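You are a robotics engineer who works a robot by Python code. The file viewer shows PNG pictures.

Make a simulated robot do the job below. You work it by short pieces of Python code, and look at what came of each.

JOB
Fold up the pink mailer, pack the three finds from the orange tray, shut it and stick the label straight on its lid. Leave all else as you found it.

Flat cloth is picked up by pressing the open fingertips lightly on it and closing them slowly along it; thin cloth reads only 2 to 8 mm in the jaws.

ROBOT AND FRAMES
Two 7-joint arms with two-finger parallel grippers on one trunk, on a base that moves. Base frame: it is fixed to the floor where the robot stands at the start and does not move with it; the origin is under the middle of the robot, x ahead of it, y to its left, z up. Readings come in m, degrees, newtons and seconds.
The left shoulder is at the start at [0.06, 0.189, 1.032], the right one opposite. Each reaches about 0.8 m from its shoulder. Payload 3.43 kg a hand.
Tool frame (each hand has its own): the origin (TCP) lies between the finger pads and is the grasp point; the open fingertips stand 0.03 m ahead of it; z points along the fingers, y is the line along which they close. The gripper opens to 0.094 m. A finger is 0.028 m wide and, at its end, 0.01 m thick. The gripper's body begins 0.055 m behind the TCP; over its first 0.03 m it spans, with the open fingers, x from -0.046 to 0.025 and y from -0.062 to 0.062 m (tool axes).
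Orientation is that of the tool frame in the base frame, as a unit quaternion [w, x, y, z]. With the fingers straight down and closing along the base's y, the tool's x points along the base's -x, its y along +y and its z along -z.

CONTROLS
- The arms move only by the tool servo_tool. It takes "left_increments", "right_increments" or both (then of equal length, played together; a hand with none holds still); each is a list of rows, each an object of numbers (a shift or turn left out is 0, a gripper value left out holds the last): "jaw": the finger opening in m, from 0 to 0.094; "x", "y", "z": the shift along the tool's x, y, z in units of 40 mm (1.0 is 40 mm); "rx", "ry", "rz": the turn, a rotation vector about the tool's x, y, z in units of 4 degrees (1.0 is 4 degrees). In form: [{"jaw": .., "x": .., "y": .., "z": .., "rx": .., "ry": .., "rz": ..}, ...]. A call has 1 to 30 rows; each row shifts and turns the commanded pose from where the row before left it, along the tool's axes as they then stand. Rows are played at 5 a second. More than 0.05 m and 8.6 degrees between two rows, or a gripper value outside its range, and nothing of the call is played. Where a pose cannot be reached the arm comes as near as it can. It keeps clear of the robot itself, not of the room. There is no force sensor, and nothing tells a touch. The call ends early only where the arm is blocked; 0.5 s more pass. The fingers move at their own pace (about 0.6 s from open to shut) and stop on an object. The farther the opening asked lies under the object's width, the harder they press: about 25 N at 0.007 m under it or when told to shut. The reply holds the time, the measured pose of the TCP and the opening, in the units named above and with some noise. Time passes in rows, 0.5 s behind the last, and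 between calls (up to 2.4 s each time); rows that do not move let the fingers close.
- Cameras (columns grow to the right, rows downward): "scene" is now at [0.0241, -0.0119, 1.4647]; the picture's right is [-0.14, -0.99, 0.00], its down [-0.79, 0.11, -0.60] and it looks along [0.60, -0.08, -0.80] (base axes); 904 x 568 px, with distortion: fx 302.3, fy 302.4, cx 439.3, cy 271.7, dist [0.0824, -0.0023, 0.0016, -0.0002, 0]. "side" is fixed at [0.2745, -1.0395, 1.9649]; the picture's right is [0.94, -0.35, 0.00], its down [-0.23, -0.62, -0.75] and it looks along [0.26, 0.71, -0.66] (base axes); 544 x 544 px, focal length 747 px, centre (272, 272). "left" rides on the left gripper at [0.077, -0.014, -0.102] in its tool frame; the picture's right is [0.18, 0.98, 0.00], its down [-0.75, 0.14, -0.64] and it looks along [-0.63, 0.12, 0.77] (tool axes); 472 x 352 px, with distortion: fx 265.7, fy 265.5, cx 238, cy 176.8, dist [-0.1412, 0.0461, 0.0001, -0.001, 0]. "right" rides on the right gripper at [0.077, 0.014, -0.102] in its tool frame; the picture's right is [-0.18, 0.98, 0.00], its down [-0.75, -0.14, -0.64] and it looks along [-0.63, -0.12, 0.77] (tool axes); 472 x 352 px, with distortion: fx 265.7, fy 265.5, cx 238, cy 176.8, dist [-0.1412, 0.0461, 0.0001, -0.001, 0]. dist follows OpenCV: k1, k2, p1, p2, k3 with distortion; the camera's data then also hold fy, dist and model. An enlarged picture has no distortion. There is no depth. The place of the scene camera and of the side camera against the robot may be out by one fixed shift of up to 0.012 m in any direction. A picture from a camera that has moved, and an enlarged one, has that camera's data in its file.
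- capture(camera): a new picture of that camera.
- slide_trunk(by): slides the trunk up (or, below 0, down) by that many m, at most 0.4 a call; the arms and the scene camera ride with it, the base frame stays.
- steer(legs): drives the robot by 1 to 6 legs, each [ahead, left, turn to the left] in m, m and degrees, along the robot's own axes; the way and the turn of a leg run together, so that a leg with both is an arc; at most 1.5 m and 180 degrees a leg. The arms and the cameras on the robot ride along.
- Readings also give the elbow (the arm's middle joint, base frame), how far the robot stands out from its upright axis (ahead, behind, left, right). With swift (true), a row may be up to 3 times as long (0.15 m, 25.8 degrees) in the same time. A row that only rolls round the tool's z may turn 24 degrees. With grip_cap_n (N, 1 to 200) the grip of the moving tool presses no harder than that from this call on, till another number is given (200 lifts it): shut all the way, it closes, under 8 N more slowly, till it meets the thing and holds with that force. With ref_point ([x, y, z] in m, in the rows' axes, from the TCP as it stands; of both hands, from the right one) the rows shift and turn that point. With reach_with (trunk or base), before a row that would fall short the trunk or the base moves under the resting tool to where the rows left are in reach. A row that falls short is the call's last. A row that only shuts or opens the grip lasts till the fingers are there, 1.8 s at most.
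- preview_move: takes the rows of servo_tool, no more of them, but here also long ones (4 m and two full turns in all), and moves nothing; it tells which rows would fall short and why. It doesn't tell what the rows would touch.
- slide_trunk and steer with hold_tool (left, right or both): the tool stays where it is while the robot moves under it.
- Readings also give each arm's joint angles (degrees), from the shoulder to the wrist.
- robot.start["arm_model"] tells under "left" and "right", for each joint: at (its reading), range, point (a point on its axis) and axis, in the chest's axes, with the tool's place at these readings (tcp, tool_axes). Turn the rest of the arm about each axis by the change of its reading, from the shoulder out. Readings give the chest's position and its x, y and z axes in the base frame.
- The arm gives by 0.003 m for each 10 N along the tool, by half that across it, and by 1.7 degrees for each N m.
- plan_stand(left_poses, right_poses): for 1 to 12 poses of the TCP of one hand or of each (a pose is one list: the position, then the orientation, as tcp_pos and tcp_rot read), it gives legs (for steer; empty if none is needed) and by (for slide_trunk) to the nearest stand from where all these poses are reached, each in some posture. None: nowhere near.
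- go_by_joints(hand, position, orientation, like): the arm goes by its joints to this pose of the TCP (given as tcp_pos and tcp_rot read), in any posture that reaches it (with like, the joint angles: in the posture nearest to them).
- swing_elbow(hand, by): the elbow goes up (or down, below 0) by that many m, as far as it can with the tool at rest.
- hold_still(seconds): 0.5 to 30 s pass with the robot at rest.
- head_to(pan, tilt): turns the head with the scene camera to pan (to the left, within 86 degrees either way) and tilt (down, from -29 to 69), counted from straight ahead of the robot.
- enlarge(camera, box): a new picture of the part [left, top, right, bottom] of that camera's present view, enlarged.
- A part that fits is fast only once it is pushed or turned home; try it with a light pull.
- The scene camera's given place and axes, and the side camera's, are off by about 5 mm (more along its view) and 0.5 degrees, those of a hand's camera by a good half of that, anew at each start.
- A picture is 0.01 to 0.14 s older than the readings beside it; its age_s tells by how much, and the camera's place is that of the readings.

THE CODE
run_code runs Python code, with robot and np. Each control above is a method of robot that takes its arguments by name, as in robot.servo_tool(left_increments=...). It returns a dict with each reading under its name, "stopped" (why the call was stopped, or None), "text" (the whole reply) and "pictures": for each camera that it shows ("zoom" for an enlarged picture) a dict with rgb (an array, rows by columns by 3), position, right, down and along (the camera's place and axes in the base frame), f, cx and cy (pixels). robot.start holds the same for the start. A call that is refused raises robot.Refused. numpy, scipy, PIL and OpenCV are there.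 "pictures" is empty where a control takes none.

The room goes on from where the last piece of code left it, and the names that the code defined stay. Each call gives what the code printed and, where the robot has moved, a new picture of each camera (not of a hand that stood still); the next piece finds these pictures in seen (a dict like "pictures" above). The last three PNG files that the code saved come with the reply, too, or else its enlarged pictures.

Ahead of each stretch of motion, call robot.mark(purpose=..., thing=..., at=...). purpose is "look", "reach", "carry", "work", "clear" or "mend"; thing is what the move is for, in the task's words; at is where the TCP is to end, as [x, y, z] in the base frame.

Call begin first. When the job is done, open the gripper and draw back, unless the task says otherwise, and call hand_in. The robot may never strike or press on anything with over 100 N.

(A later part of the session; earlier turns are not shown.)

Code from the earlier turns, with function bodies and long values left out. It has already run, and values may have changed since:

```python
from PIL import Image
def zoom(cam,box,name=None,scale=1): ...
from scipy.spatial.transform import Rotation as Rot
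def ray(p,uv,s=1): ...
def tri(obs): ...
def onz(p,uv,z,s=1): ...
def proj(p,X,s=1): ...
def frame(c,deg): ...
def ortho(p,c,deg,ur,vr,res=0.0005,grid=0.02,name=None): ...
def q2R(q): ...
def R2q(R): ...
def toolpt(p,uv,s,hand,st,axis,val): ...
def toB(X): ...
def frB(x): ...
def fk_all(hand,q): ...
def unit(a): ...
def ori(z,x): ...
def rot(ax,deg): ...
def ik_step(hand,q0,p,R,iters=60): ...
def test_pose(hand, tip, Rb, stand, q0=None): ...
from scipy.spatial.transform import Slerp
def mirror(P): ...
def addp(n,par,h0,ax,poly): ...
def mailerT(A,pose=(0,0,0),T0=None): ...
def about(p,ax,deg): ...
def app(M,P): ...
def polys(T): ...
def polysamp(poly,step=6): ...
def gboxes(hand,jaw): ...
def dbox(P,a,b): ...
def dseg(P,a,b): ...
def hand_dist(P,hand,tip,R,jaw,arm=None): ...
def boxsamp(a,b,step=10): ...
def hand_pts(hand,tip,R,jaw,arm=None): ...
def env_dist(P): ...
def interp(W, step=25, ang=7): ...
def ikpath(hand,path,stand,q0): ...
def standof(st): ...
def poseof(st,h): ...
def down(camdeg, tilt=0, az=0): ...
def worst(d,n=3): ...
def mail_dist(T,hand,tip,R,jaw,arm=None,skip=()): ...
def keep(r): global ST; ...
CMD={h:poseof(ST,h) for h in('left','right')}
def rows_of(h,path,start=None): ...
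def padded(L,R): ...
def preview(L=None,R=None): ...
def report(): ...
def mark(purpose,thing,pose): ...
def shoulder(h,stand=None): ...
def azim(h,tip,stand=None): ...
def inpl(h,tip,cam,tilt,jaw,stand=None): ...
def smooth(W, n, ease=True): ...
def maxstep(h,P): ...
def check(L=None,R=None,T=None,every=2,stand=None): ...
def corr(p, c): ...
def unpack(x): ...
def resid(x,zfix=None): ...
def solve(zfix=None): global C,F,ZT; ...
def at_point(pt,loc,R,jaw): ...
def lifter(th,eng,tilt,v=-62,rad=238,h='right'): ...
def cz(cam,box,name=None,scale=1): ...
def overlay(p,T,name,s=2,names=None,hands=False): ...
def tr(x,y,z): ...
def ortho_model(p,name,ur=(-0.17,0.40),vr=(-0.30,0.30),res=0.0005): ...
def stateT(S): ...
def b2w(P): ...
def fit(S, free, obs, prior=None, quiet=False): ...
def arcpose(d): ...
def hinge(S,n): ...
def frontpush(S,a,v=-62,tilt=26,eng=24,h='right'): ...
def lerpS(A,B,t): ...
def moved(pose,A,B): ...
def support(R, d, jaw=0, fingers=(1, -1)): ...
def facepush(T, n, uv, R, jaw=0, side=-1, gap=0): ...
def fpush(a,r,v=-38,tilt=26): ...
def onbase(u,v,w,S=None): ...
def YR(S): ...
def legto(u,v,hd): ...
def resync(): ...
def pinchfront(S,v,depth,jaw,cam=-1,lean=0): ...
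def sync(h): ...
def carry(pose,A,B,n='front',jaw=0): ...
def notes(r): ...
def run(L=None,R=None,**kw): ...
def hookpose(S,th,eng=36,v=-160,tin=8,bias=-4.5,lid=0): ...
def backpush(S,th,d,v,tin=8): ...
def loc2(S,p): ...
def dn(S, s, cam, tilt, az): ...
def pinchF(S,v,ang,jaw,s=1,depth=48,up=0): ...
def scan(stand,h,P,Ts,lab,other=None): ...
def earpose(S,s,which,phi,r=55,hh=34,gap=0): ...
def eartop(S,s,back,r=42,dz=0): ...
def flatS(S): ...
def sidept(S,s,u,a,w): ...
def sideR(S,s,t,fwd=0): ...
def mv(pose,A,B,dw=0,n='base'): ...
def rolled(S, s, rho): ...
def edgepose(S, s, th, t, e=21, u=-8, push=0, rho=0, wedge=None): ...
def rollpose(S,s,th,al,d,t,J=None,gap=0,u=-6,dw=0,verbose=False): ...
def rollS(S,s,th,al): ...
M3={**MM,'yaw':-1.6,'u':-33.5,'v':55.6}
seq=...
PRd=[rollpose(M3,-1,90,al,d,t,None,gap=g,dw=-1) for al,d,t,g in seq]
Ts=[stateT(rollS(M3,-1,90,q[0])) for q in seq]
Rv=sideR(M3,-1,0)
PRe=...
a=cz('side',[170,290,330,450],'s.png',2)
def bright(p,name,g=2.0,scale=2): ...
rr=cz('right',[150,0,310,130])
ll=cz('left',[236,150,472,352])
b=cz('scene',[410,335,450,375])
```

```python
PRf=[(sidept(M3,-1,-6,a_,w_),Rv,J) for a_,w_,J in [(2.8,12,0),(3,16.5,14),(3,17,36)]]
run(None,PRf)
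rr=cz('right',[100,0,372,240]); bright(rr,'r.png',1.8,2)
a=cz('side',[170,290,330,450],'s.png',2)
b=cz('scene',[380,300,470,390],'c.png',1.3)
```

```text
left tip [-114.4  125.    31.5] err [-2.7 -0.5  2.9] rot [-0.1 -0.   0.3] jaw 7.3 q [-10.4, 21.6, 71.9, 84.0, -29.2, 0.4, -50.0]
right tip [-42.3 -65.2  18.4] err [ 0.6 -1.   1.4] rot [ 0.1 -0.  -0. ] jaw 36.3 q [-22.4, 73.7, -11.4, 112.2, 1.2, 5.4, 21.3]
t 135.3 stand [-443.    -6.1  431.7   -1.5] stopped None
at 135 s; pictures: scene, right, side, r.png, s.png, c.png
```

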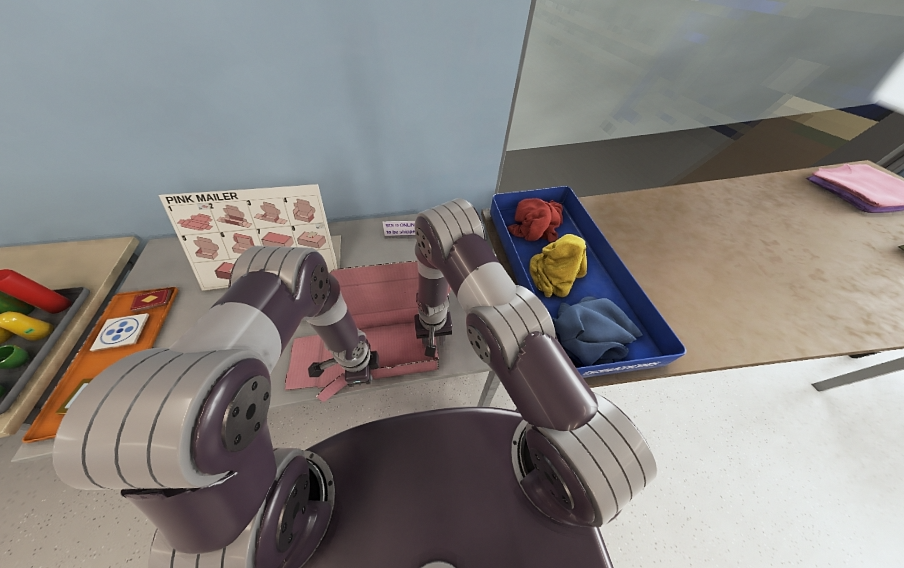

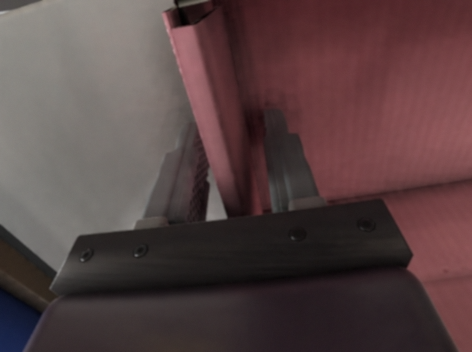

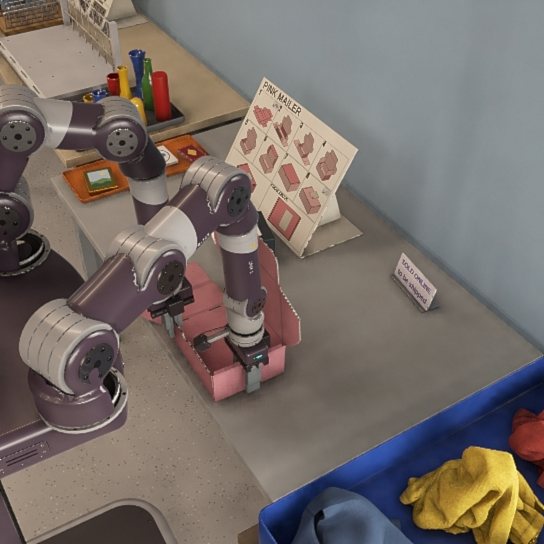

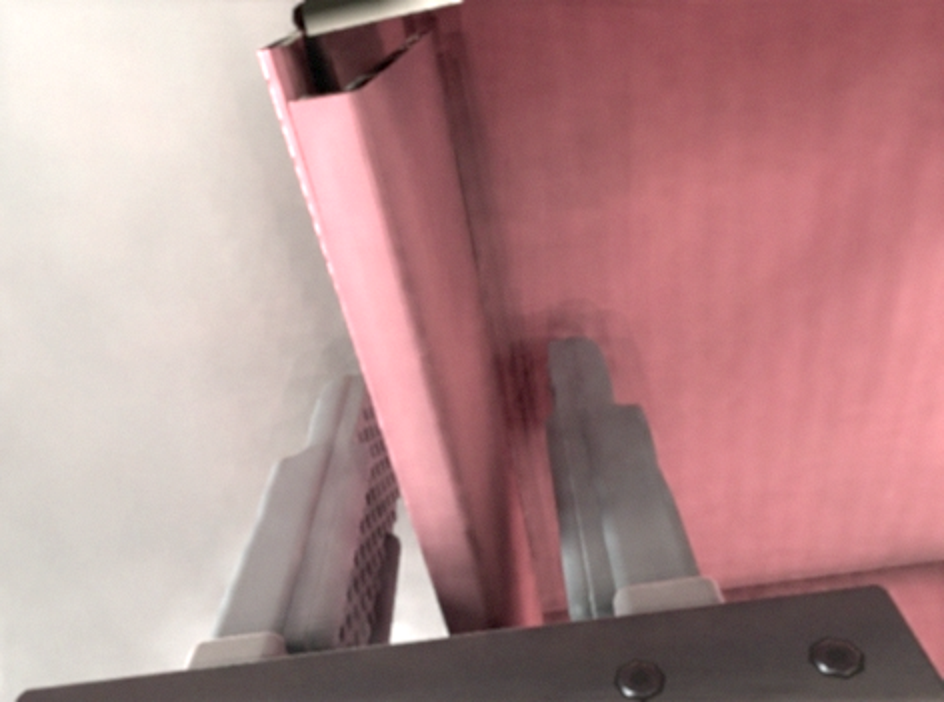

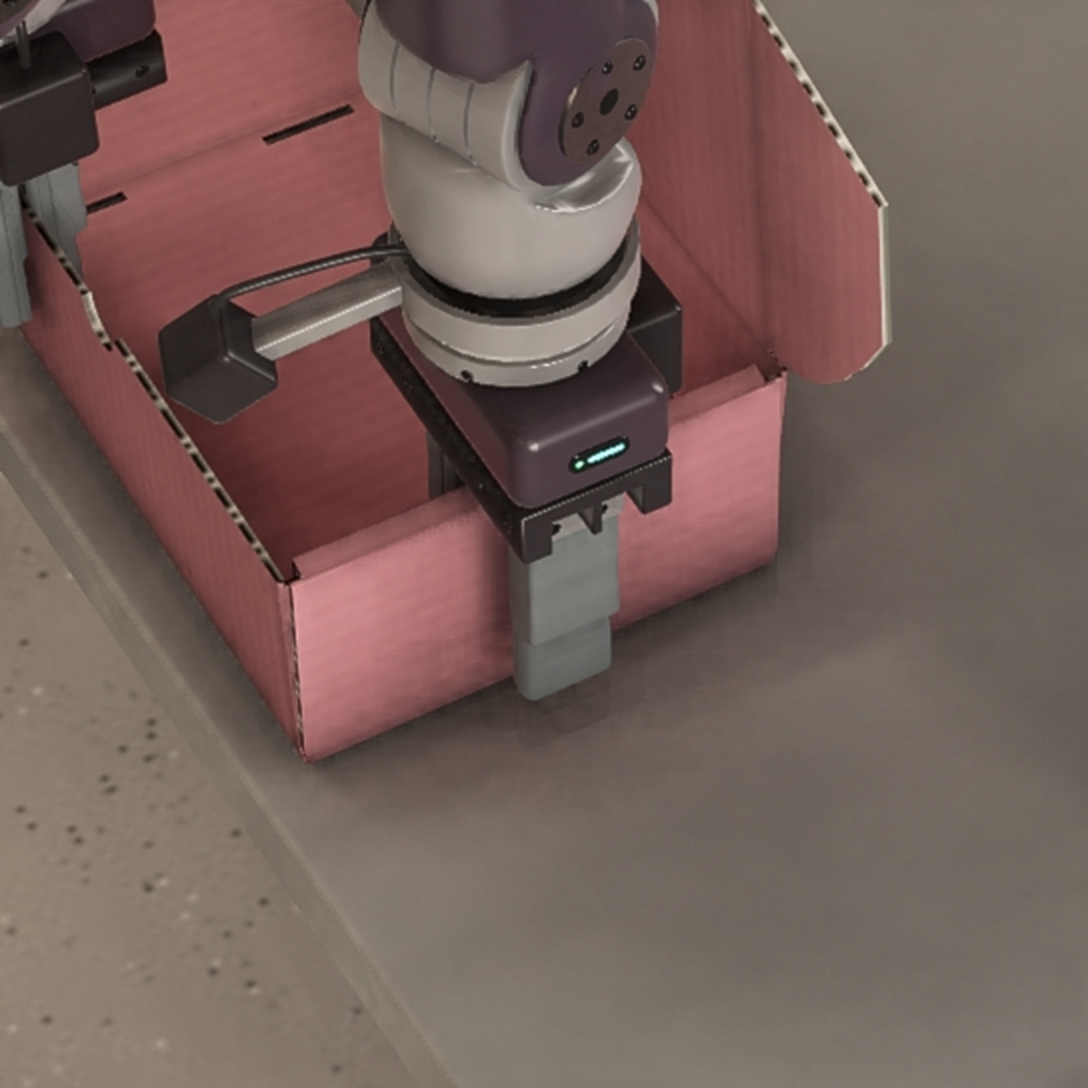

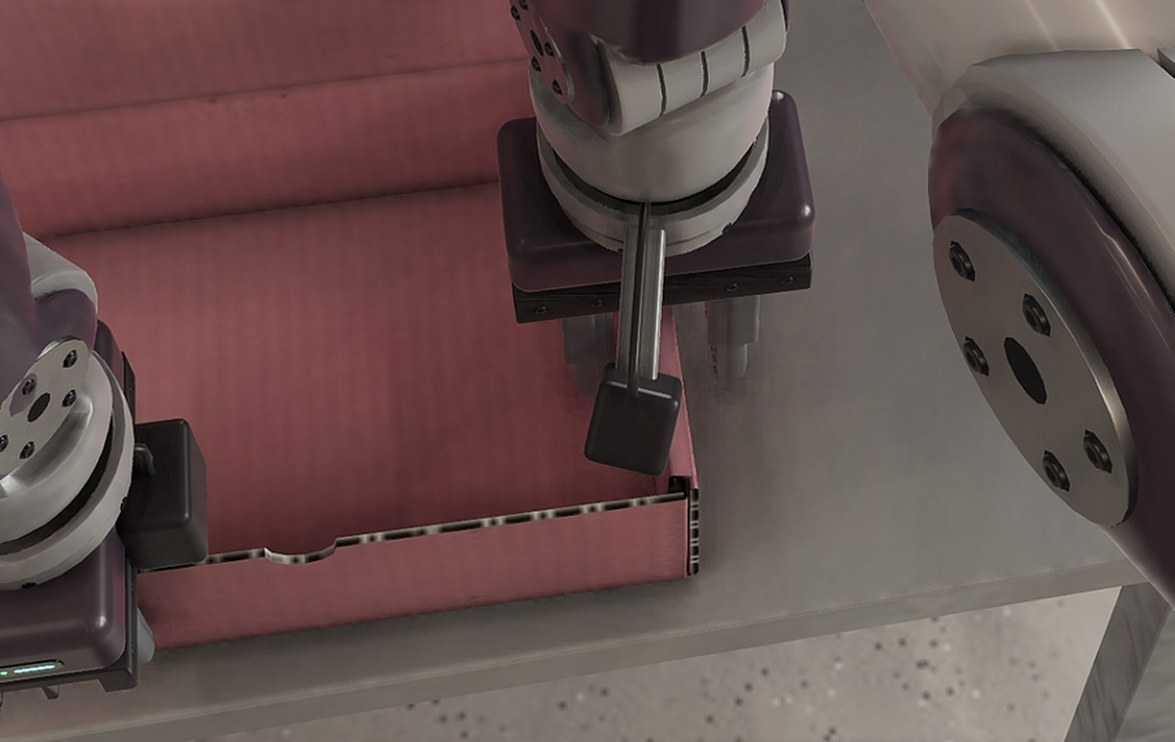

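```python
M4=rollS({**M3,'front':85,'back':87,'earFR':90,'earBR':90},-1,90,180)
b=cz('scene',[330,240,530,400],'c.png',1.3); overlay(b,stateT(M4),'c.png',1.3)
st=standof(ST)
for vv in [55,0,-30,-50]:
    S={**M4,'v':vv}
    print('box v',vv)
    for ph in [-40,-20,20,60]:
        p=earpose(S,1,'B',ph)
        hp=hand_pts('left',p[0],p[1],0)
        print(ph,p[0].round(0),'z',p[1][:,2].round(2),'x',p[1][:,0].round(2),worst(env_dist(np.array(hp)),3) if isinstance(env_dist(np.array(hp)),dict) else env_dist(np.array(hp)))
```

```text
box v 55
-40 [101. 203.  33.] z [ 0.02 -0.59 -0.81] x [-1.    0.01 -0.04] printer:-13 label:0 printer2:20
-20 [ 87. 219.  33.] z [ 0.03 -0.59 -0.81] x [-1.    0.01 -0.05] printer:-7 label:-2 table:27
20 [ 50. 231.  35.] z [ 0.04 -0.6  -0.8 ] x [-1.    0.01 -0.06] label:3 printer:21 table:29
60 [ 12. 215.  37.] z [ 0.15 -0.54 -0.83] x [-0.99 -0.02 -0.16] table:30 label:41 printer:66
box v 0
-40 [101. 148.  33.] z [ 0.02 -0.59 -0.81] x [-1.    0.01 -0.04] printer:8 table:26 printer2:29
-20 [ 87. 164.  33.] z [ 0.03 -0.59 -0.81] x [-1.    0.01 -0.05] printer:-2 label:21 table:27
20 [ 50. 176.  35.] z [ 0.04 -0.6  -0.8 ] x [-1.    0.01 -0.06] label:13 printer:23 table:29
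60 [ 12. 160.  37.] z [ 0.15 -0.54 -0.83] x [-0.99 -0.02 -0.16] table:30 label:62 printer:72
box v -30
-40 [101. 118.  33.] z [ 0.02 -0.59 -0.81] x [-1.    0.01 -0.04] table:26 printer:32 printer2:40
-20 [ 87. 134.  33.] z [ 0.03 -0.59 -0.81] x [-1.    0.01 -0.05] printer:21 table:27 label:45
20 [ 50. 146.  35.] z [ 0.04 -0.6  -0.8 ] x [-1.    0.01 -0.06] table:29 printer:34 label:36
60 [ 12. 130.  37.] z [ 0.15 -0.54 -0.83] x [-0.99 -0.02 -0.16] table:30 label:80 printer:86
box v -50
-40 [101.  98.  33.] z [ 0.02 -0.59 -0.81] x [-1.    0.01 -0.04] table:26 printer:48 printer2:50
-20 [ 87. 114.  33.] z [ 0.03 -0.59 -0.81] x [-1.    0.01 -0.05] table:27 printer:36 printer2:54
20 [ 50. 126.  35.] z [ 0.04 -0.6  -0.8 ] x [-1.    0.01 -0.06] table:29 printer:43 label:52
60 [ 12. 110.  37.] z [ 0.15 -0.54 -0.83] x [-0.99 -0.02 -0.16] table:30 label:94 printer:95
at 135 s; pictures: c.png
```

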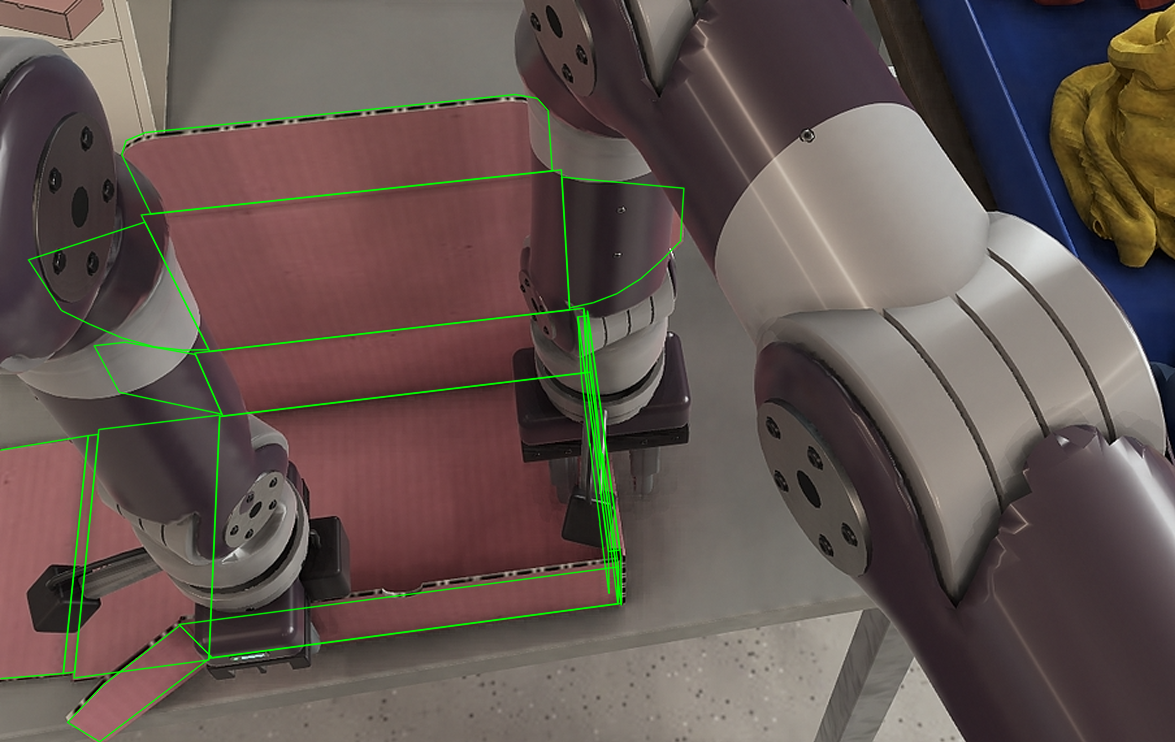

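```python
M5={**M4,'v':-45,'u':-33.5}
Rg=(sidept(M4,-1,-6,3.4,17.3),sideR(M4,-1,0),0)
F0=earpose(M5,1,'F',-48,r=52)
Lc=CMD['left']
print(F0[0], F0[1].round(2))
W=[(Lc[0]+[0,0,3],Lc[1],24),(Lc[0]+[0,0,40],Lc[1],24),(Lc[0]+[-14,-2,68],Lc[1],16),((Lc[0]+F0[0])/2+[-18,-2,68],interp([(Lc[0],Lc[1],0),(Lc[0],F0[1],0)],ang=30)[0][1],0),(F0[0]+[-4,-2,42],F0[1],0),F0]
PLg=[Lc,(Lc[0]+[0,0,3],Lc[1],24)]+smooth(W,15)
k=[0]*6+[0.02,0.1,0.25,0.45,0.65,0.83,0.95,1,1,1,1]
PRg=[];Ts=[]
for i,q in enumerate(k):
    S={**M4,'v':M4['v']+q*(M5['v']-M4['v'])}
    Ts.append(stateT(S))
    PRg.append(mv(Rg,M4,S,dw=(1.5 if 5<=i<=12 else (-3 if i>13 else 0))))
check(PLg,PRg,Ts,1)
print(robot.preview_move(left_increments=rows_of('left',PLg),right_increments=rows_of('right',PRg))['text'])
```

```text
[-159.007   104.6832   31.0434] [[-0.8   0.6  -0.  ]
 [ 0.59  0.8  -0.1 ]
 [-0.06 -0.09 -0.99]]
left maxstep (np.float64(24.1), np.float64(8.8))
right maxstep (np.float64(20.1), np.float64(0.0))
 0 | L [-11  23  71  83 -29   1 -50] e0 table:28 front/F-:-4 base/f-:27 | R [-22  73  -8 110   0   6  22] e0 table:17 spR/F-:-3 outR/F-:-3 | hh bbox:91
 1 | L [-11  23  71  84 -29   1 -50] e0 table:31 front/F-:7 base/f+:31 | R [-22  72  -6 109   0   6  22] e0 table:17 spR/F-:-3 outR/F-:-3 | hh bbox:91
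 2 | L [-11  22  68  87 -29   1 -50] e0 table:40 front/F-:7 earFL/F-:40 | R [-22  71  -5 108   0   6  22] e0 table:17 spR/F-:-3 outR/F-:-3 | hh bbox:91
 3 | L [-11  21  65  91 -29   1 -50] e0 table:52 front/F-:7 earFL/f-:40 | R [-22  70  -4 108   0   6  22] e0 table:17 spR/F-:-3 outR/F-:-3 | hh bbox:91
 4 | L [-11  21  61  96 -29   1 -51] e0 table:67 front/f-:6 earFL/f-:40 | R [-22  70  -3 107   0   6  22] e0 table:17 spR/F-:-3 outR/F-:-3 | hh bbox:91
 5 | L [-11  17  57 103 -28   1 -50] e0 table:90 front/f+:14 earFL/f+:44 | R [-22  69  -2 107   0   6  22] e0 table:19 spR/F-:-3 outR/F-:-3 | hh bbox:96
 6 | L [-12  16  56 106 -26   0 -48] e0 table:97 front/f+:19 earFL/f+:45 | R [-22  69  -1 107   0   6  22] e0 table:19 outR/F-:-3 spR/F-:-3 | hh bbox:103
 7 | L [-12  18  53 110 -22  -2 -44] e0 table:97 front/f+:20 earFL/f+:41 | R [-21  68   0 107   0   5  21] e0 table:19 outR/F-:-3 spR/F-:-3 | hh bbox:112
 8 | L [-13  22  47 115 -20  -5 -38] e0 table:97 front/f+:24 earFL/f+:38 | R [-19  68   0 108   0   4  19] e0 table:19 spR/F-:-3 outR/F-:-3 | hh bbox:123
 9 | L [-13  26  42 120 -20  -8 -29] e0 table:98 front/f+:29 earFL/f+:39 | R [-16  67   1 108   0   3  15] e0 table:19 spR/F-:-3 outR/F-:-3 | hh elb:139
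10 | L [-13  29  38 122 -21 -10 -19] e0 table:95 front/f+:30 earFL/f+:33 | R [-13  66   2 109   0   3  12] e0 table:19 spR/F-:-3 outR/F-:-3 | hh elb:153
11 | L [-13  31  37 122 -22 -13 -11] e0 table:88 earFL/f+:25 front/f+:30 | R [-10  66   3 109   0   2   9] e0 table:19 outR/F-:-3 spR/F-:-3 | hh elb:167
12 | L [-13  34  37 122 -22 -15  -5] e0 table:79 earFL/f+:17 front/f+:34 | R [ -8  66   3 109   0   2   7] e0 table:19 outR/F-:-3 spR/F-:-3 | hh elb:177
13 | L [-12  35  38 121 -22 -16  -2] e0 table:70 earFL/f+:13 front/f+:38 | R [ -7  66   4 109   1   2   6] e0 table:17 outR/F-:-3 spR/F-:-3 | hh elb:182
14 | L [-12  38  40 118 -21 -17  -3] e0 table:56 earFL/F+:10 front/f+:39 | R [ -7  66   4 109   1   1   6] e0 table:14 outR/F-:-3 spR/F-:-3 | hh elb:181
15 | L [-12  40  41 115 -20 -18  -4] e0 table:43 earFL/F+:4 front/F+:39 | R [ -7  66   4 109   1   1   6] e0 table:14 outR/F-:-3 spR/F-:-3 | hh elb:181
16 | L [-12  42  42 113 -19 -18  -5] e0 table:31 earFL/F+:2 front/F+:39 | R [ -7  66   4 108   1   1   6] e0 table:14 outR/F-:-3 spR/F-:-3 | hh elb:181
every row is in reach
at 135 s; pictures: scene, side
```

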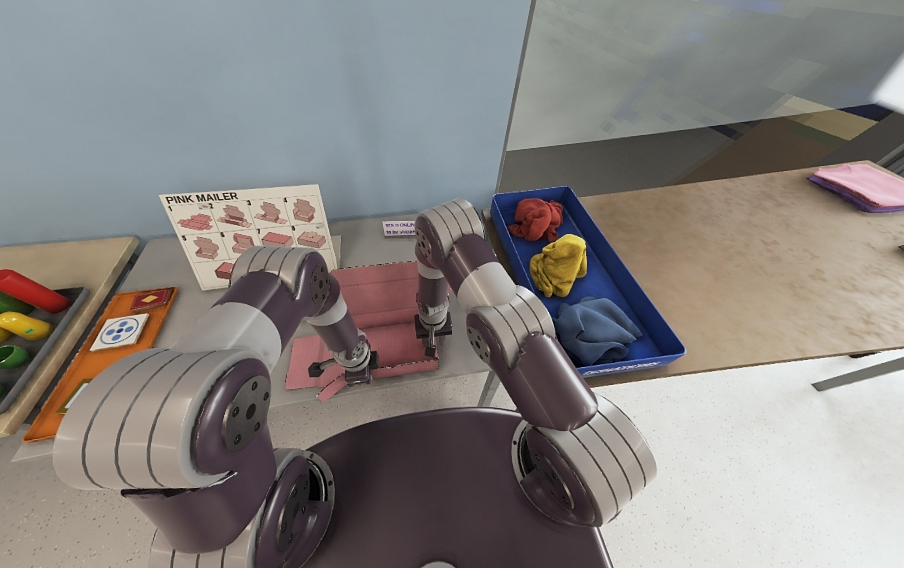

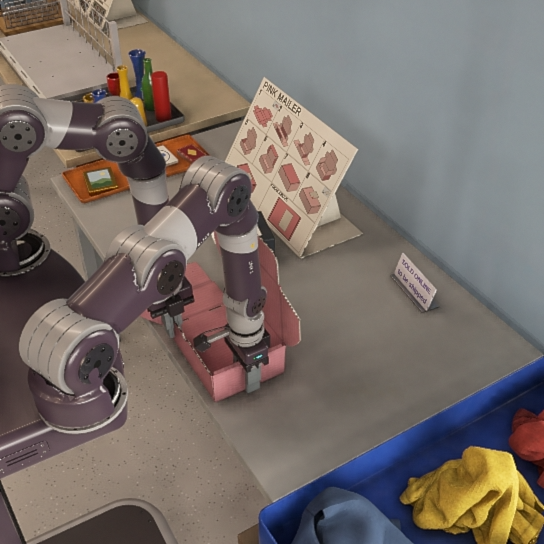

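```python
F0=earpose(M5,1,'F',-58,r=52)
Rm=Slerp([0,1],Rot.from_matrix([Lc[1],F0[1]]))
Rk=lambda t:Rm(t).as_matrix()
W=[(Lc[0]+[0,0,3],Lc[1],24),(Lc[0]+[0,0,40],Lc[1],24),(Lc[0]+[-14,-4,66],Rk(.22),16),((Lc[0]+F0[0])/2+[-18,-2,66],Rk(.55),0),(F0[0]+[-4,-2,42],Rk(.88),0),F0]
PLg=[Lc,(Lc[0]+[0,0,3],Lc[1],24)]+smooth(W,15)
PRg=[];Ts=[]
for i,q in enumerate(k):
    S={**M4,'v':M4['v']+q*(M5['v']-M4['v'])}
    Ts.append(stateT(S))
    PRg.append(mv(Rg,M4,S,dw=(0.5 if 5<=i<=12 else (-3 if i>13 else 0))))
check(PLg,PRg,Ts,4)
ms=maxstep('left',PLg)
assert ms[1]<8.5
mark('reach','left front ear of the pink mailer',F0)
run(PLg,PRg)
a=cz('side',[130,230,360,460]); b=cz('scene',[330,240,530,400])
overlay(a,stateT(M5),'s.png',2)
overlay(b,stateT(M5),'c.png',1.3)
```

```text
left maxstep (np.float64(15.4), np.float64(7.3))
right maxstep (np.float64(20.1), np.float64(0.0))
 0 | L [-11  23  71  83 -29   1 -50] e0 table:28 front/F-:-4 base/f-:27 | R [-22  73  -8 110   0   6  22] e0 table:17 spR/F-:-3 outR/F-:-3 | hh bbox:91
 4 | L [-11  21  62  95 -29   1 -50] e0 table:62 front/f-:6 earFL/f-:40 | R [-22  70  -3 107   0   6  22] e0 table:17 spR/F-:-3 outR/F-:-3 | hh bbox:91
 8 | L [-12  25  43 116 -20  -6 -37] e0 table:95 front/f+:18 earFL/f+:32 | R [-19  68   0 108   0   4  19] e0 table:18 spR/F-:-3 outR/F-:-3 | hh bbox:122
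12 | L [-16  34  38 121 -19 -15  -8] e0 table:76 earFL/f+:24 front/f+:34 | R [ -8  66   3 109   1   2   7] e0 table:18 outR/F-:-3 spR/F-:-3 | hh elb:165
16 | L [-14  42  41 113 -18 -19  -4] e0 table:32 earFL/F+:9 front/F+:37 | R [ -7  66   4 108   1   1   6] e0 table:14 outR/F-:-3 spR/F-:-3 | hh elb:172
left tip [-165.5   97.8   31.8] err [-3.   0.9  1. ] rot [ 0.2 -0.1 -0. ] jaw 0.0 q [-13.8, 40.3, 43.6, 112.5, -17.4, -18.8, -4.7]
right tip [ -42.9 -165.2   18.1] err [-0.1 -0.8  3.8] rot [ 0.  0. -0.] jaw 12.9 q [-6.9, 71.2, -7.9, 115.8, 2.9, 0.8, 4.1]
t 140.1 stand [-442.8   -6.   431.7   -1.5] stopped None
at 140 s; pictures: scene, right, left, side, s.png, c.png
```

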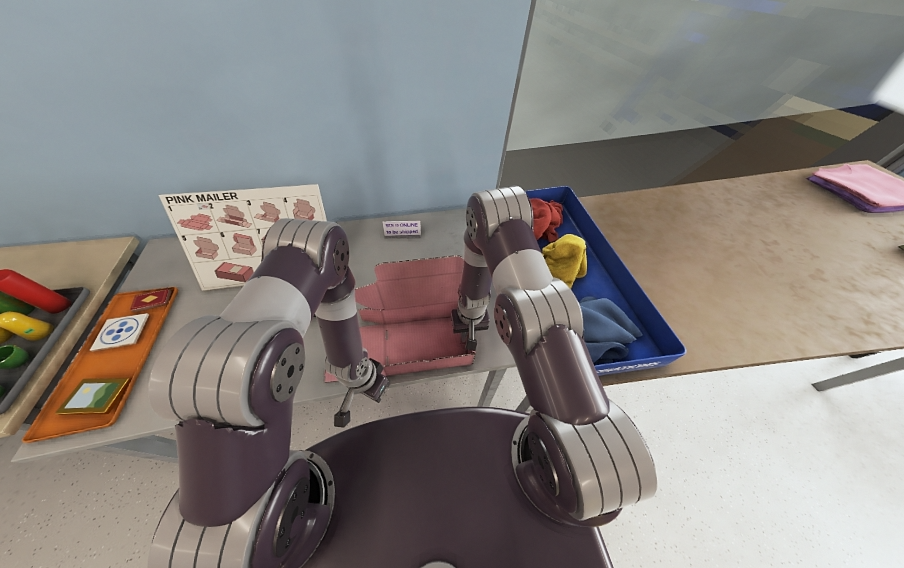

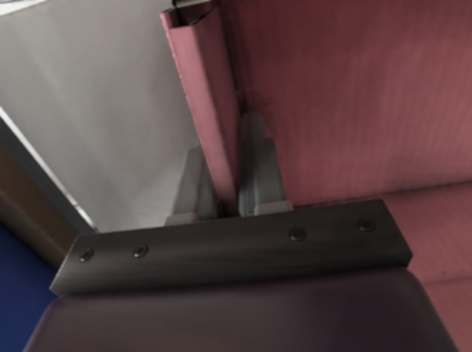

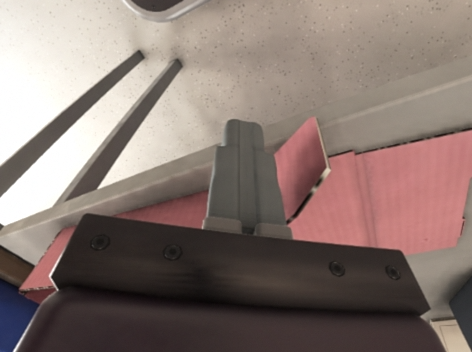

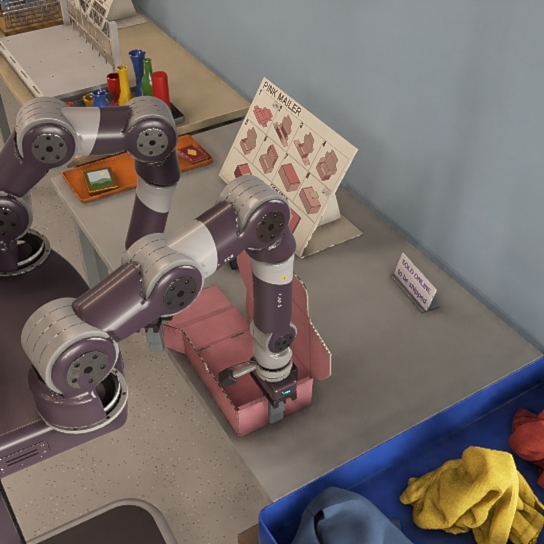

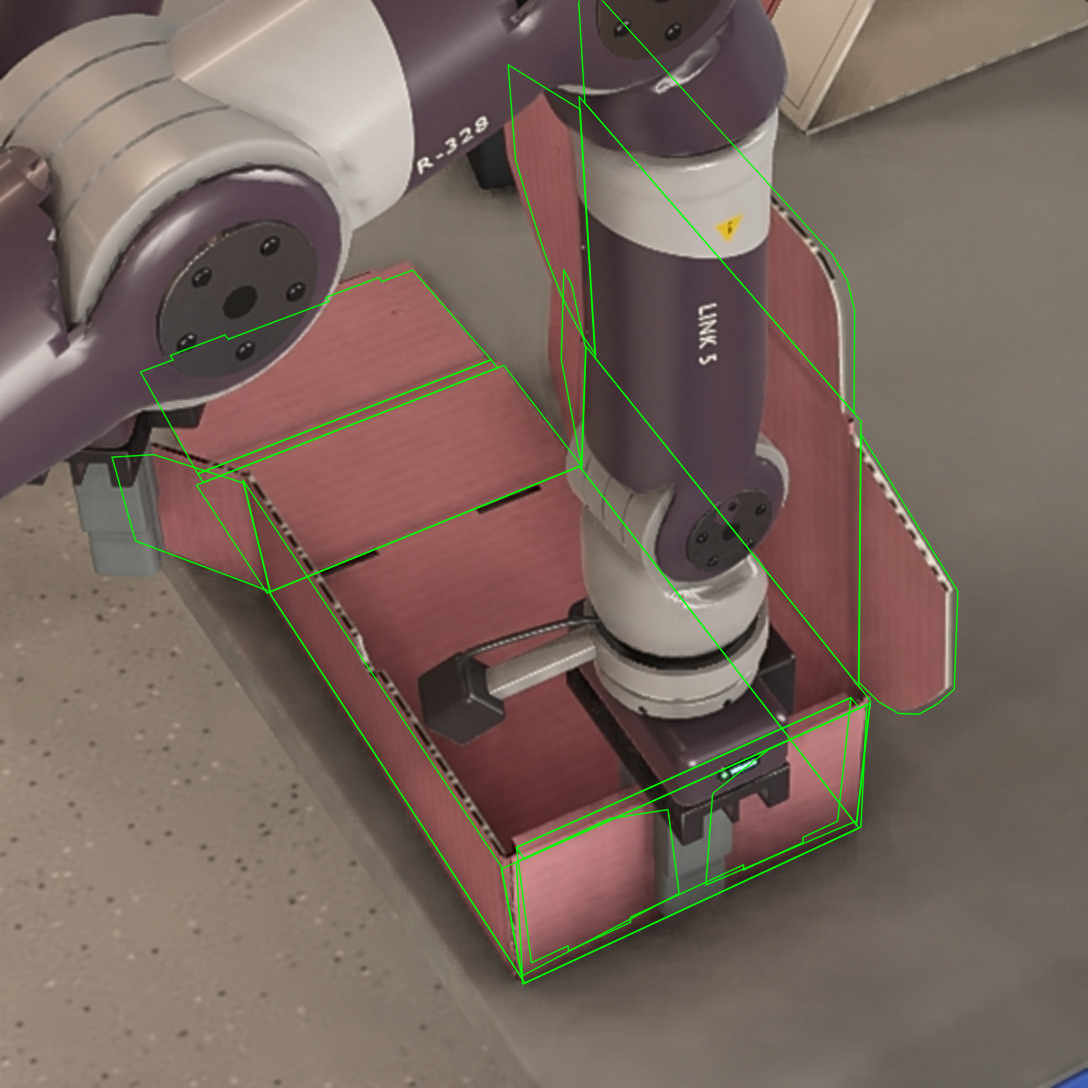

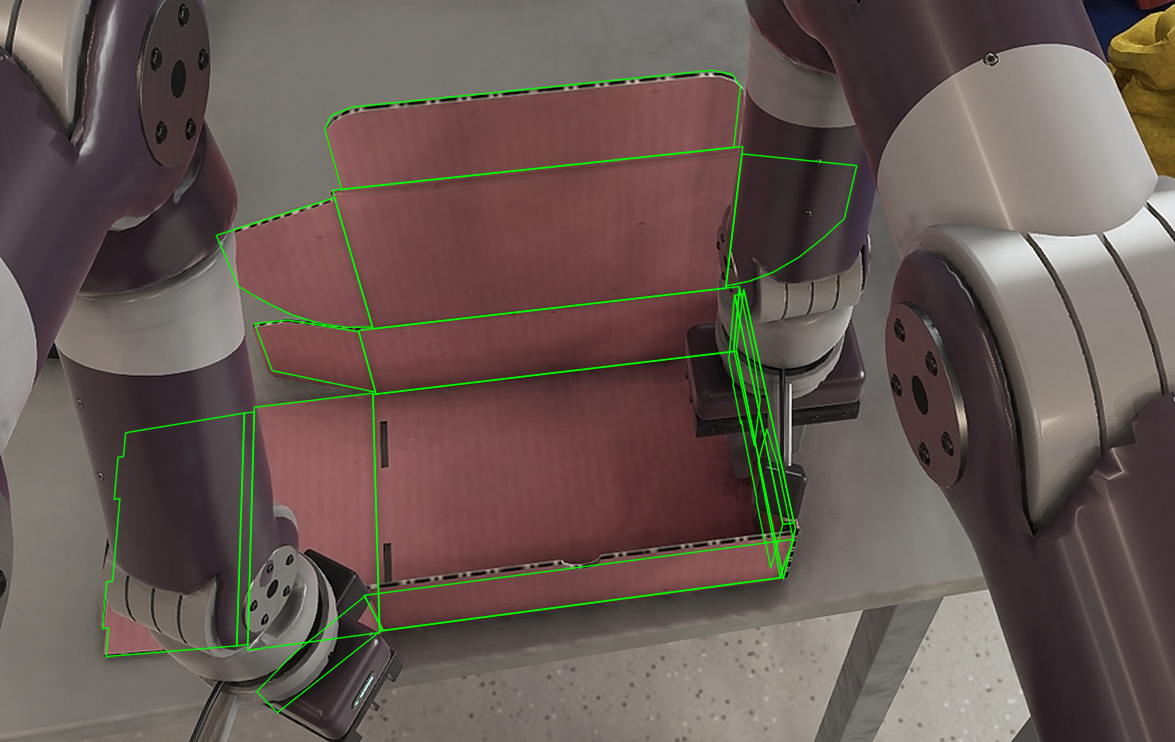

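```python
M5.update(front=88,back=87,lid=5.5,v=-44.5,yaw=-1.5)
phs=list(np.linspace(-58,149,16))[1:]+[160,168,172,172,172,164,150,134,118,102,86]
PLh=[earpose(M5,1,'F',ph,r=52) for ph in phs]
ea=[max(-32,p+2) for p in phs]
B0=earpose(M5,1,'B',-38)
RB=B0[1]
Rm=Slerp([0,1],Rot.from_matrix([PLh[-1][1],RB]))
W=[PLh[-1],(sidept(M5,1,-18,-48,38),Rk(.35),0),(sidept(M5,1,30,-88,36),Rk(.8),0),(sidept(M5,1,92,-96,34),RB,0),(sidept(M5,1,134,-72,33),RB,0),B0]
PLh2=smooth(W,13)
Ts=[stateT({**M5,'earFL':e}) for e in ea]+[stateT({**M5,'earFL':88})]*13
check(PLh+PLh2,None,Ts,2)
print(robot.preview_move(left_increments=rows_of('left',PLh))['text'])
```

```text
left maxstep (np.float64(32.5), np.float64(6.2))
 0 | L [-11  41  42 112 -20 -17  -5] e0 table:34 earFL/F+:2 front/f+:40 | R spR/F+:-4 inR/F+:-4 | hh elb:186
 2 | L [ -6  42  39 112 -25 -15  -1] e0 table:33 earFL/F+:-2 outL/f+:36 | R spR/F+:-4 inR/F+:-4 | hh body:201
 4 | L [ -3  47  31 112 -35 -12  10] e0 table:33 earFL/F+:1 outL/f+:33 | R spR/F+:-4 inR/F+:-4 | hh body:199
 6 | L [ -3  55  17 115 -48 -10  28] e0 table:34 earFL/F-:2 outL/f+:33 | R spR/F+:-4 inR/F+:-4 | hh body:190
 8 | L [ -5  64   0 120 -66  -8  52] e0 table:35 earFL/F-:1 outL/f+:34 | R spR/F+:-4 inR/F+:-4 | hh body:174
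10 | L [ -9  68  -7 120 -88  -8  84] e0 table:36 earFL/F-:2 outL/f+:34 | R spR/F+:-4 inR/F+:-4 | hh body:148
12 | L [ -14   69   -9  119 -112   -8  117] e0 table:35 earFL/F-:2 base/f+:34 | R spR/F+:-4 inR/F+:-4 | hh body:123
14 | L [ -19   69   -9  118 -122   -7  137] e0 table:35 earFL/F-:3 front/f-:27 | R spR/F+:-4 inR/F+:-4 | hh body:101
16 | L [ -22   69   -9  120 -119   -6  139] e0 table:34 earFL/f-:3 front/f-:13 | R spR/F+:-4 inR/F+:-4 | hh body:89
18 | L [ -22   69   -9  120 -116   -6  138] e0 table:34 earFL/f-:3 front/f-:9 | R spR/F+:-4 inR/F+:-4 | hh body:88
20 | L [ -21   69   -9  120 -120   -7  140] e0 table:34 earFL/f-:3 front/f-:16 | R spR/F+:-4 inR/F+:-4 | hh body:92
22 | L [ -16   68   -8  118 -119   -8  128] e0 table:35 earFL/F-:2 front/f-:34 | R spR/F+:-4 inR/F+:-4 | hh body:113
24 | L [-11  64   0 115 -99  -8  97] e0 table:36 earFL/F-:2 outL/f+:34 | R spR/F+:-4 inR/F+:-4 | hh body:138
26 | L [ -6  59   9 112 -89 -10  80] e0 table:35 earFL/F-:9 outL/f+:34 | R spR/F+:-4 inR/F+:-4 | hh body:166
28 | L [  2  62   5 113 -95 -16  82] e0 table:35 earFL/f-:29 outL/f+:33 | R spR/F+:-4 inR/F+:-4 | hh body:196
30 | L [  13   70   -2  107 -113  -27   95] e0 table:32 inL/f+:31 spL/f+:31 | R spR/F+:-4 inR/F+:-4 | hh body:251
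32 | L [  18   79   -6   90 -125  -41  112] e0 label:24 inL/f+:27 earBL/f-:32 | R spR/F+:-4 inR/F+:-4 | hh f-:283
34 | L [  15   86   -8   72 -131  -50  126] e0 printer:4 earBL/f-:9 wingL/body:37 | R spR/F+:-4 inR/F+:-4 | hh f-:285
36 | L [  12   85   -6   71 -129  -48  127] e0 printer:24 earBL/F-:9 wingL/body:24 | R spR/F+:-4 inR/F+:-4 | hh body:260
38 | L [   9   83   -4   73 -126  -46  126] e0 table:26 earBL/F+:4 wingL/body:18 | R spR/F+:-4 inR/F+:-4 | hh body:238
every row is in reach
at 140 s; pictures: scene, side
```

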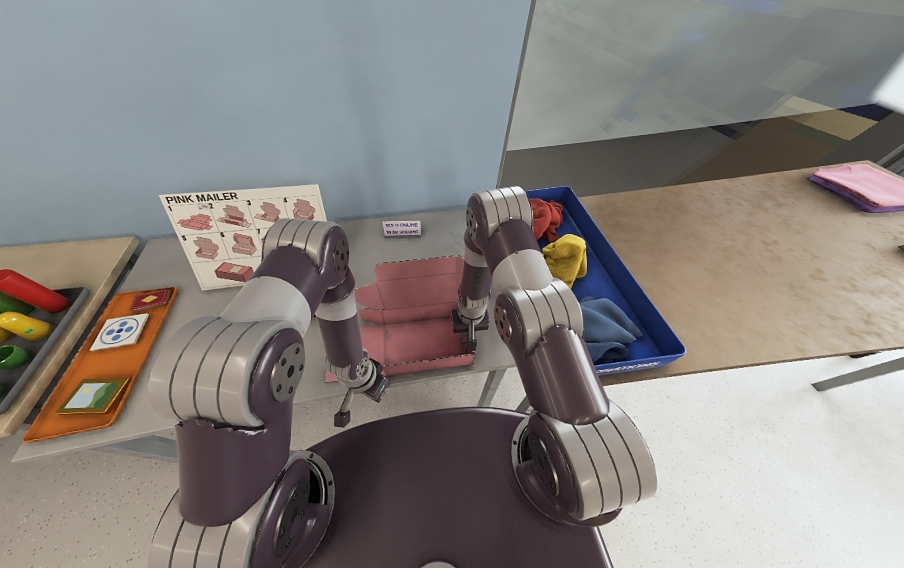

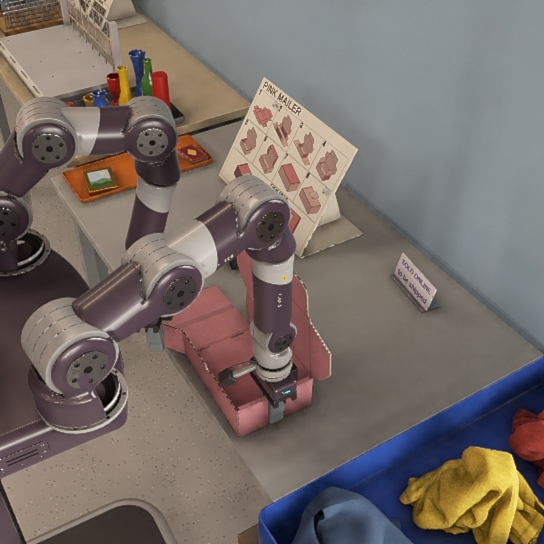

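```python
mark('work','left front ear of the pink mailer',PLh[17])
run(PLh[:19],None)
b=cz('scene',[330,240,530,400],'c.png',1.3)
ll=cz('left',[100,20,400,244],'l.png',1.3)
```

```text
left tip [-91.5  29.2  38.3] err [-2.1  0.5  2.2] rot [ 0.  -0.3  0.1] jaw 0.0 q [-22.5, 68.6, -10.2, 122.5, -105.0, -5.4, 127.1]
right tip [ -43.5 -165.4   18. ] err [-0.6 -1.   3.7] rot [ 0.1 -0.   0.2] jaw 12.9 q [-6.9, 71.2, -7.8, 116.1, 2.8, 0.4, 4.1]
t 144.7 stand [-441.8   -7.9  431.9   -1.5] stopped None
at 145 s; pictures: scene, left, side, c.png, l.png
```

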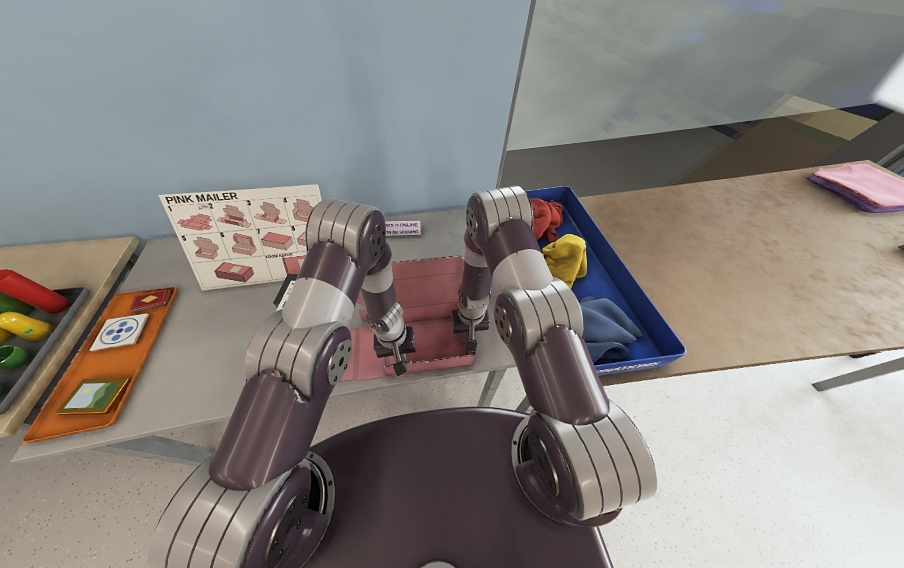

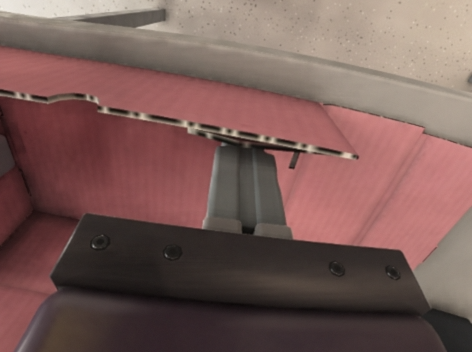

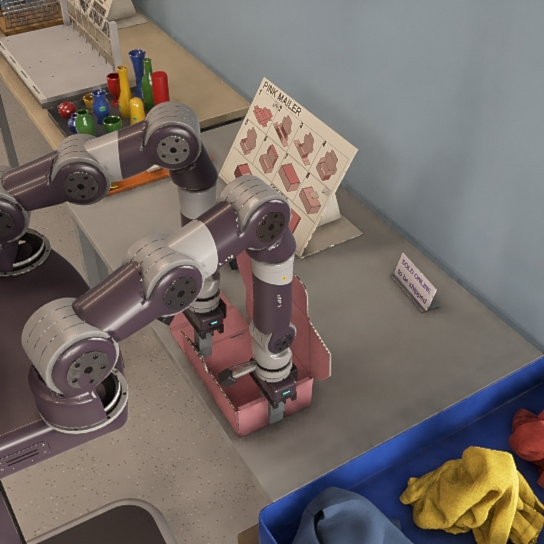

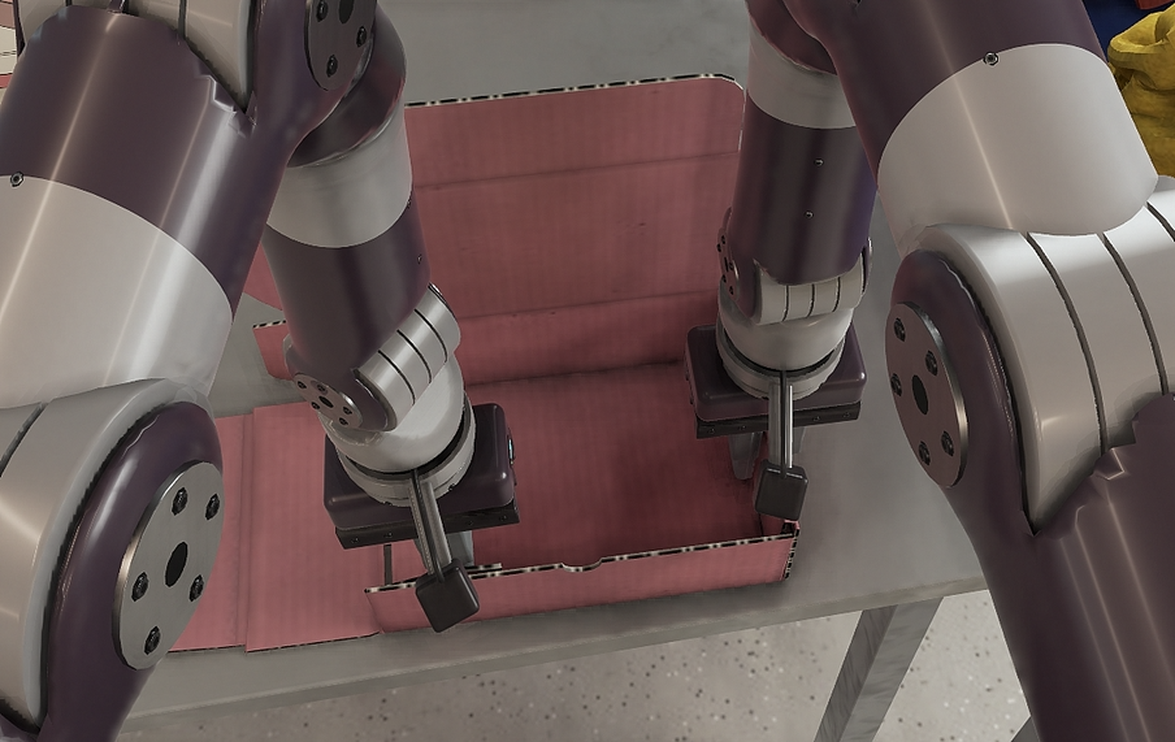

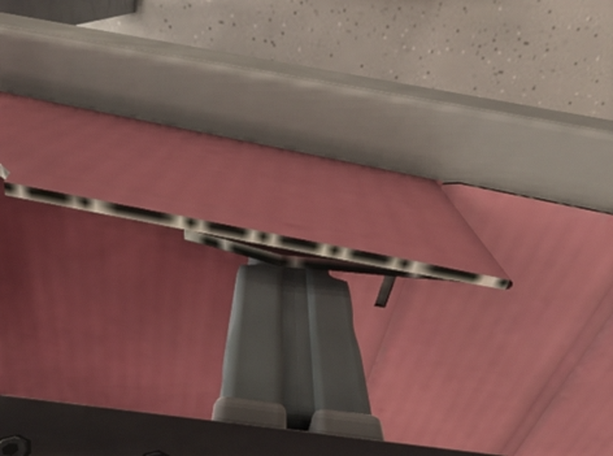

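```python
PLi=[earpose(M5,1,'F',ph,r=52) for ph in [164,150,134,118,102,86]]
B0=earpose(M5,1,'B',-41)
Rm=Slerp([0,1],Rot.from_matrix([PLi[-1][1],B0[1]]))
W=[PLi[-1],(sidept(M5,1,-15,-50,38),Rk(.2),0),(sidept(M5,1,35,-88,38),sideR(M5,1,17),0),(sidept(M5,1,85,-96,38),sideR(M5,1,19),0),(sidept(M5,1,128,-88,36),sideR(M5,1,22),0),(sidept(M5,1,145,-58,34),sideR(M5,1,28),0),B0]
PLi2=smooth(W,14)
Ts=[stateT({**M5,'earFL':e}) for e in [164,150,134,118,102,88]]+[stateT({**M5,'earFL':88})]*14
check(PLi+PLi2,None,Ts,1)
print(robot.preview_move(left_increments=rows_of('left',PLi+PLi2))['text'])
```

```text
left maxstep (np.float64(30.3), np.float64(5.3))
 0 | L [ -21   69  -10  120 -118   -6  137] e0 table:34 earFL/f-:2 front/f-:16 | R spR/F+:-4 inR/F+:-4 | hh body:92
 1 | L [ -18   69   -9  119 -120   -7  135] e0 table:35 earFL/F-:1 front/f-:26 | R spR/F+:-4 inR/F+:-4 | hh body:101
 2 | L [ -16   68   -8  118 -117   -8  126] e0 table:35 earFL/f-:1 front/f-:34 | R spR/F+:-4 inR/F+:-4 | hh body:113
 3 | L [ -13   67   -5  117 -109   -8  112] e0 table:35 earFL/F-:1 base/f+:34 | R spR/F+:-4 inR/F+:-4 | hh body:126
 4 | L [-11  64   0 115 -97  -8  96] e0 table:36 earFL/F-:-0 outL/f+:34 | R spR/F+:-4 inR/F+:-4 | hh body:138
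 5 | L [ -8  59   9 112 -88  -8  80] e0 table:35 earFL/F-:2 outL/f+:34 | R spR/F+:-4 inR/F+:-4 | hh body:156
 6 | L [ -5  60   8 113 -89  -9  80] e0 table:36 earFL/F-:10 outL/f+:34 | R spR/F+:-4 inR/F+:-4 | hh body:166
 7 | L [ -3  61   6 113 -92 -11  81] e0 table:36 earFL/F-:20 outL/f+:34 | R spR/F+:-4 inR/F+:-4 | hh body:179
 8 | L [  1  63   2 114 -98 -13  84] e0 table:35 earFL/f-:33 outL/f+:34 | R spR/F+:-4 inR/F+:-4 | hh body:195
 9 | L [   4   66   -2  114 -106  -15   93] e0 table:35 outL/f+:34 spL/f+:34 | R spR/F+:-4 inR/F+:-4 | hh body:212
10 | L [   8   69   -6  111 -118  -17  106] e0 table:35 wingL/bbox:30 spL/f+:34 | R spR/F+:-4 inR/F+:-4 | hh body:233
11 | L [  10   71   -8  106 -128  -21  120] e0 table:35 wingL/body:20 inL/f+:34 | R spR/F+:-4 inR/F+:-4 | hh body:249
12 | L [  10   74   -9   98 -137  -27  129] e0 table:35 wingL/body:14 inL/f+:34 | R spR/F+:-4 inR/F+:-4 | hh body:258
13 | L [  11   77   -9   89 -142  -33  136] e0 printer:22 wingL/body:17 earBL/f-:20 | R spR/F+:-4 inR/F+:-4 | hh body:266
14 | L [  10   81   -9   79 -145  -39  140] e0 printer:19 earBL/f-:14 wingL/body:24 | R spR/F+:-4 inR/F+:-4 | hh body:270
15 | L [  10   84   -8   72 -143  -44  141] e0 printer2:25 earBL/f-:17 wingL/body:34 | R spR/F+:-4 inR/F+:-4 | hh body:267
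16 | L [   9   85   -8   68 -140  -46  140] e0 printer2:28 earBL/F-:22 wingL/cam:29 | R spR/F+:-4 inR/F+:-4 | hh body:257
17 | L [   9   85   -6   69 -134  -46  134] e0 table:28 earBL/F+:19 wingL/cam:23 | R spR/F+:-4 inR/F+:-4 | hh body:249
18 | L [   9   84   -5   71 -130  -46  130] e0 table:27 earBL/F+:13 wingL/cam:21 | R spR/F+:-4 inR/F+:-4 | hh body:242
19 | L [   9   83   -4   73 -126  -46  126] e0 table:26 earBL/F+:6 wingL/body:20 | R spR/F+:-4 inR/F+:-4 | hh body:236
every row is in reach
at 145 s; pictures: scene, side
```

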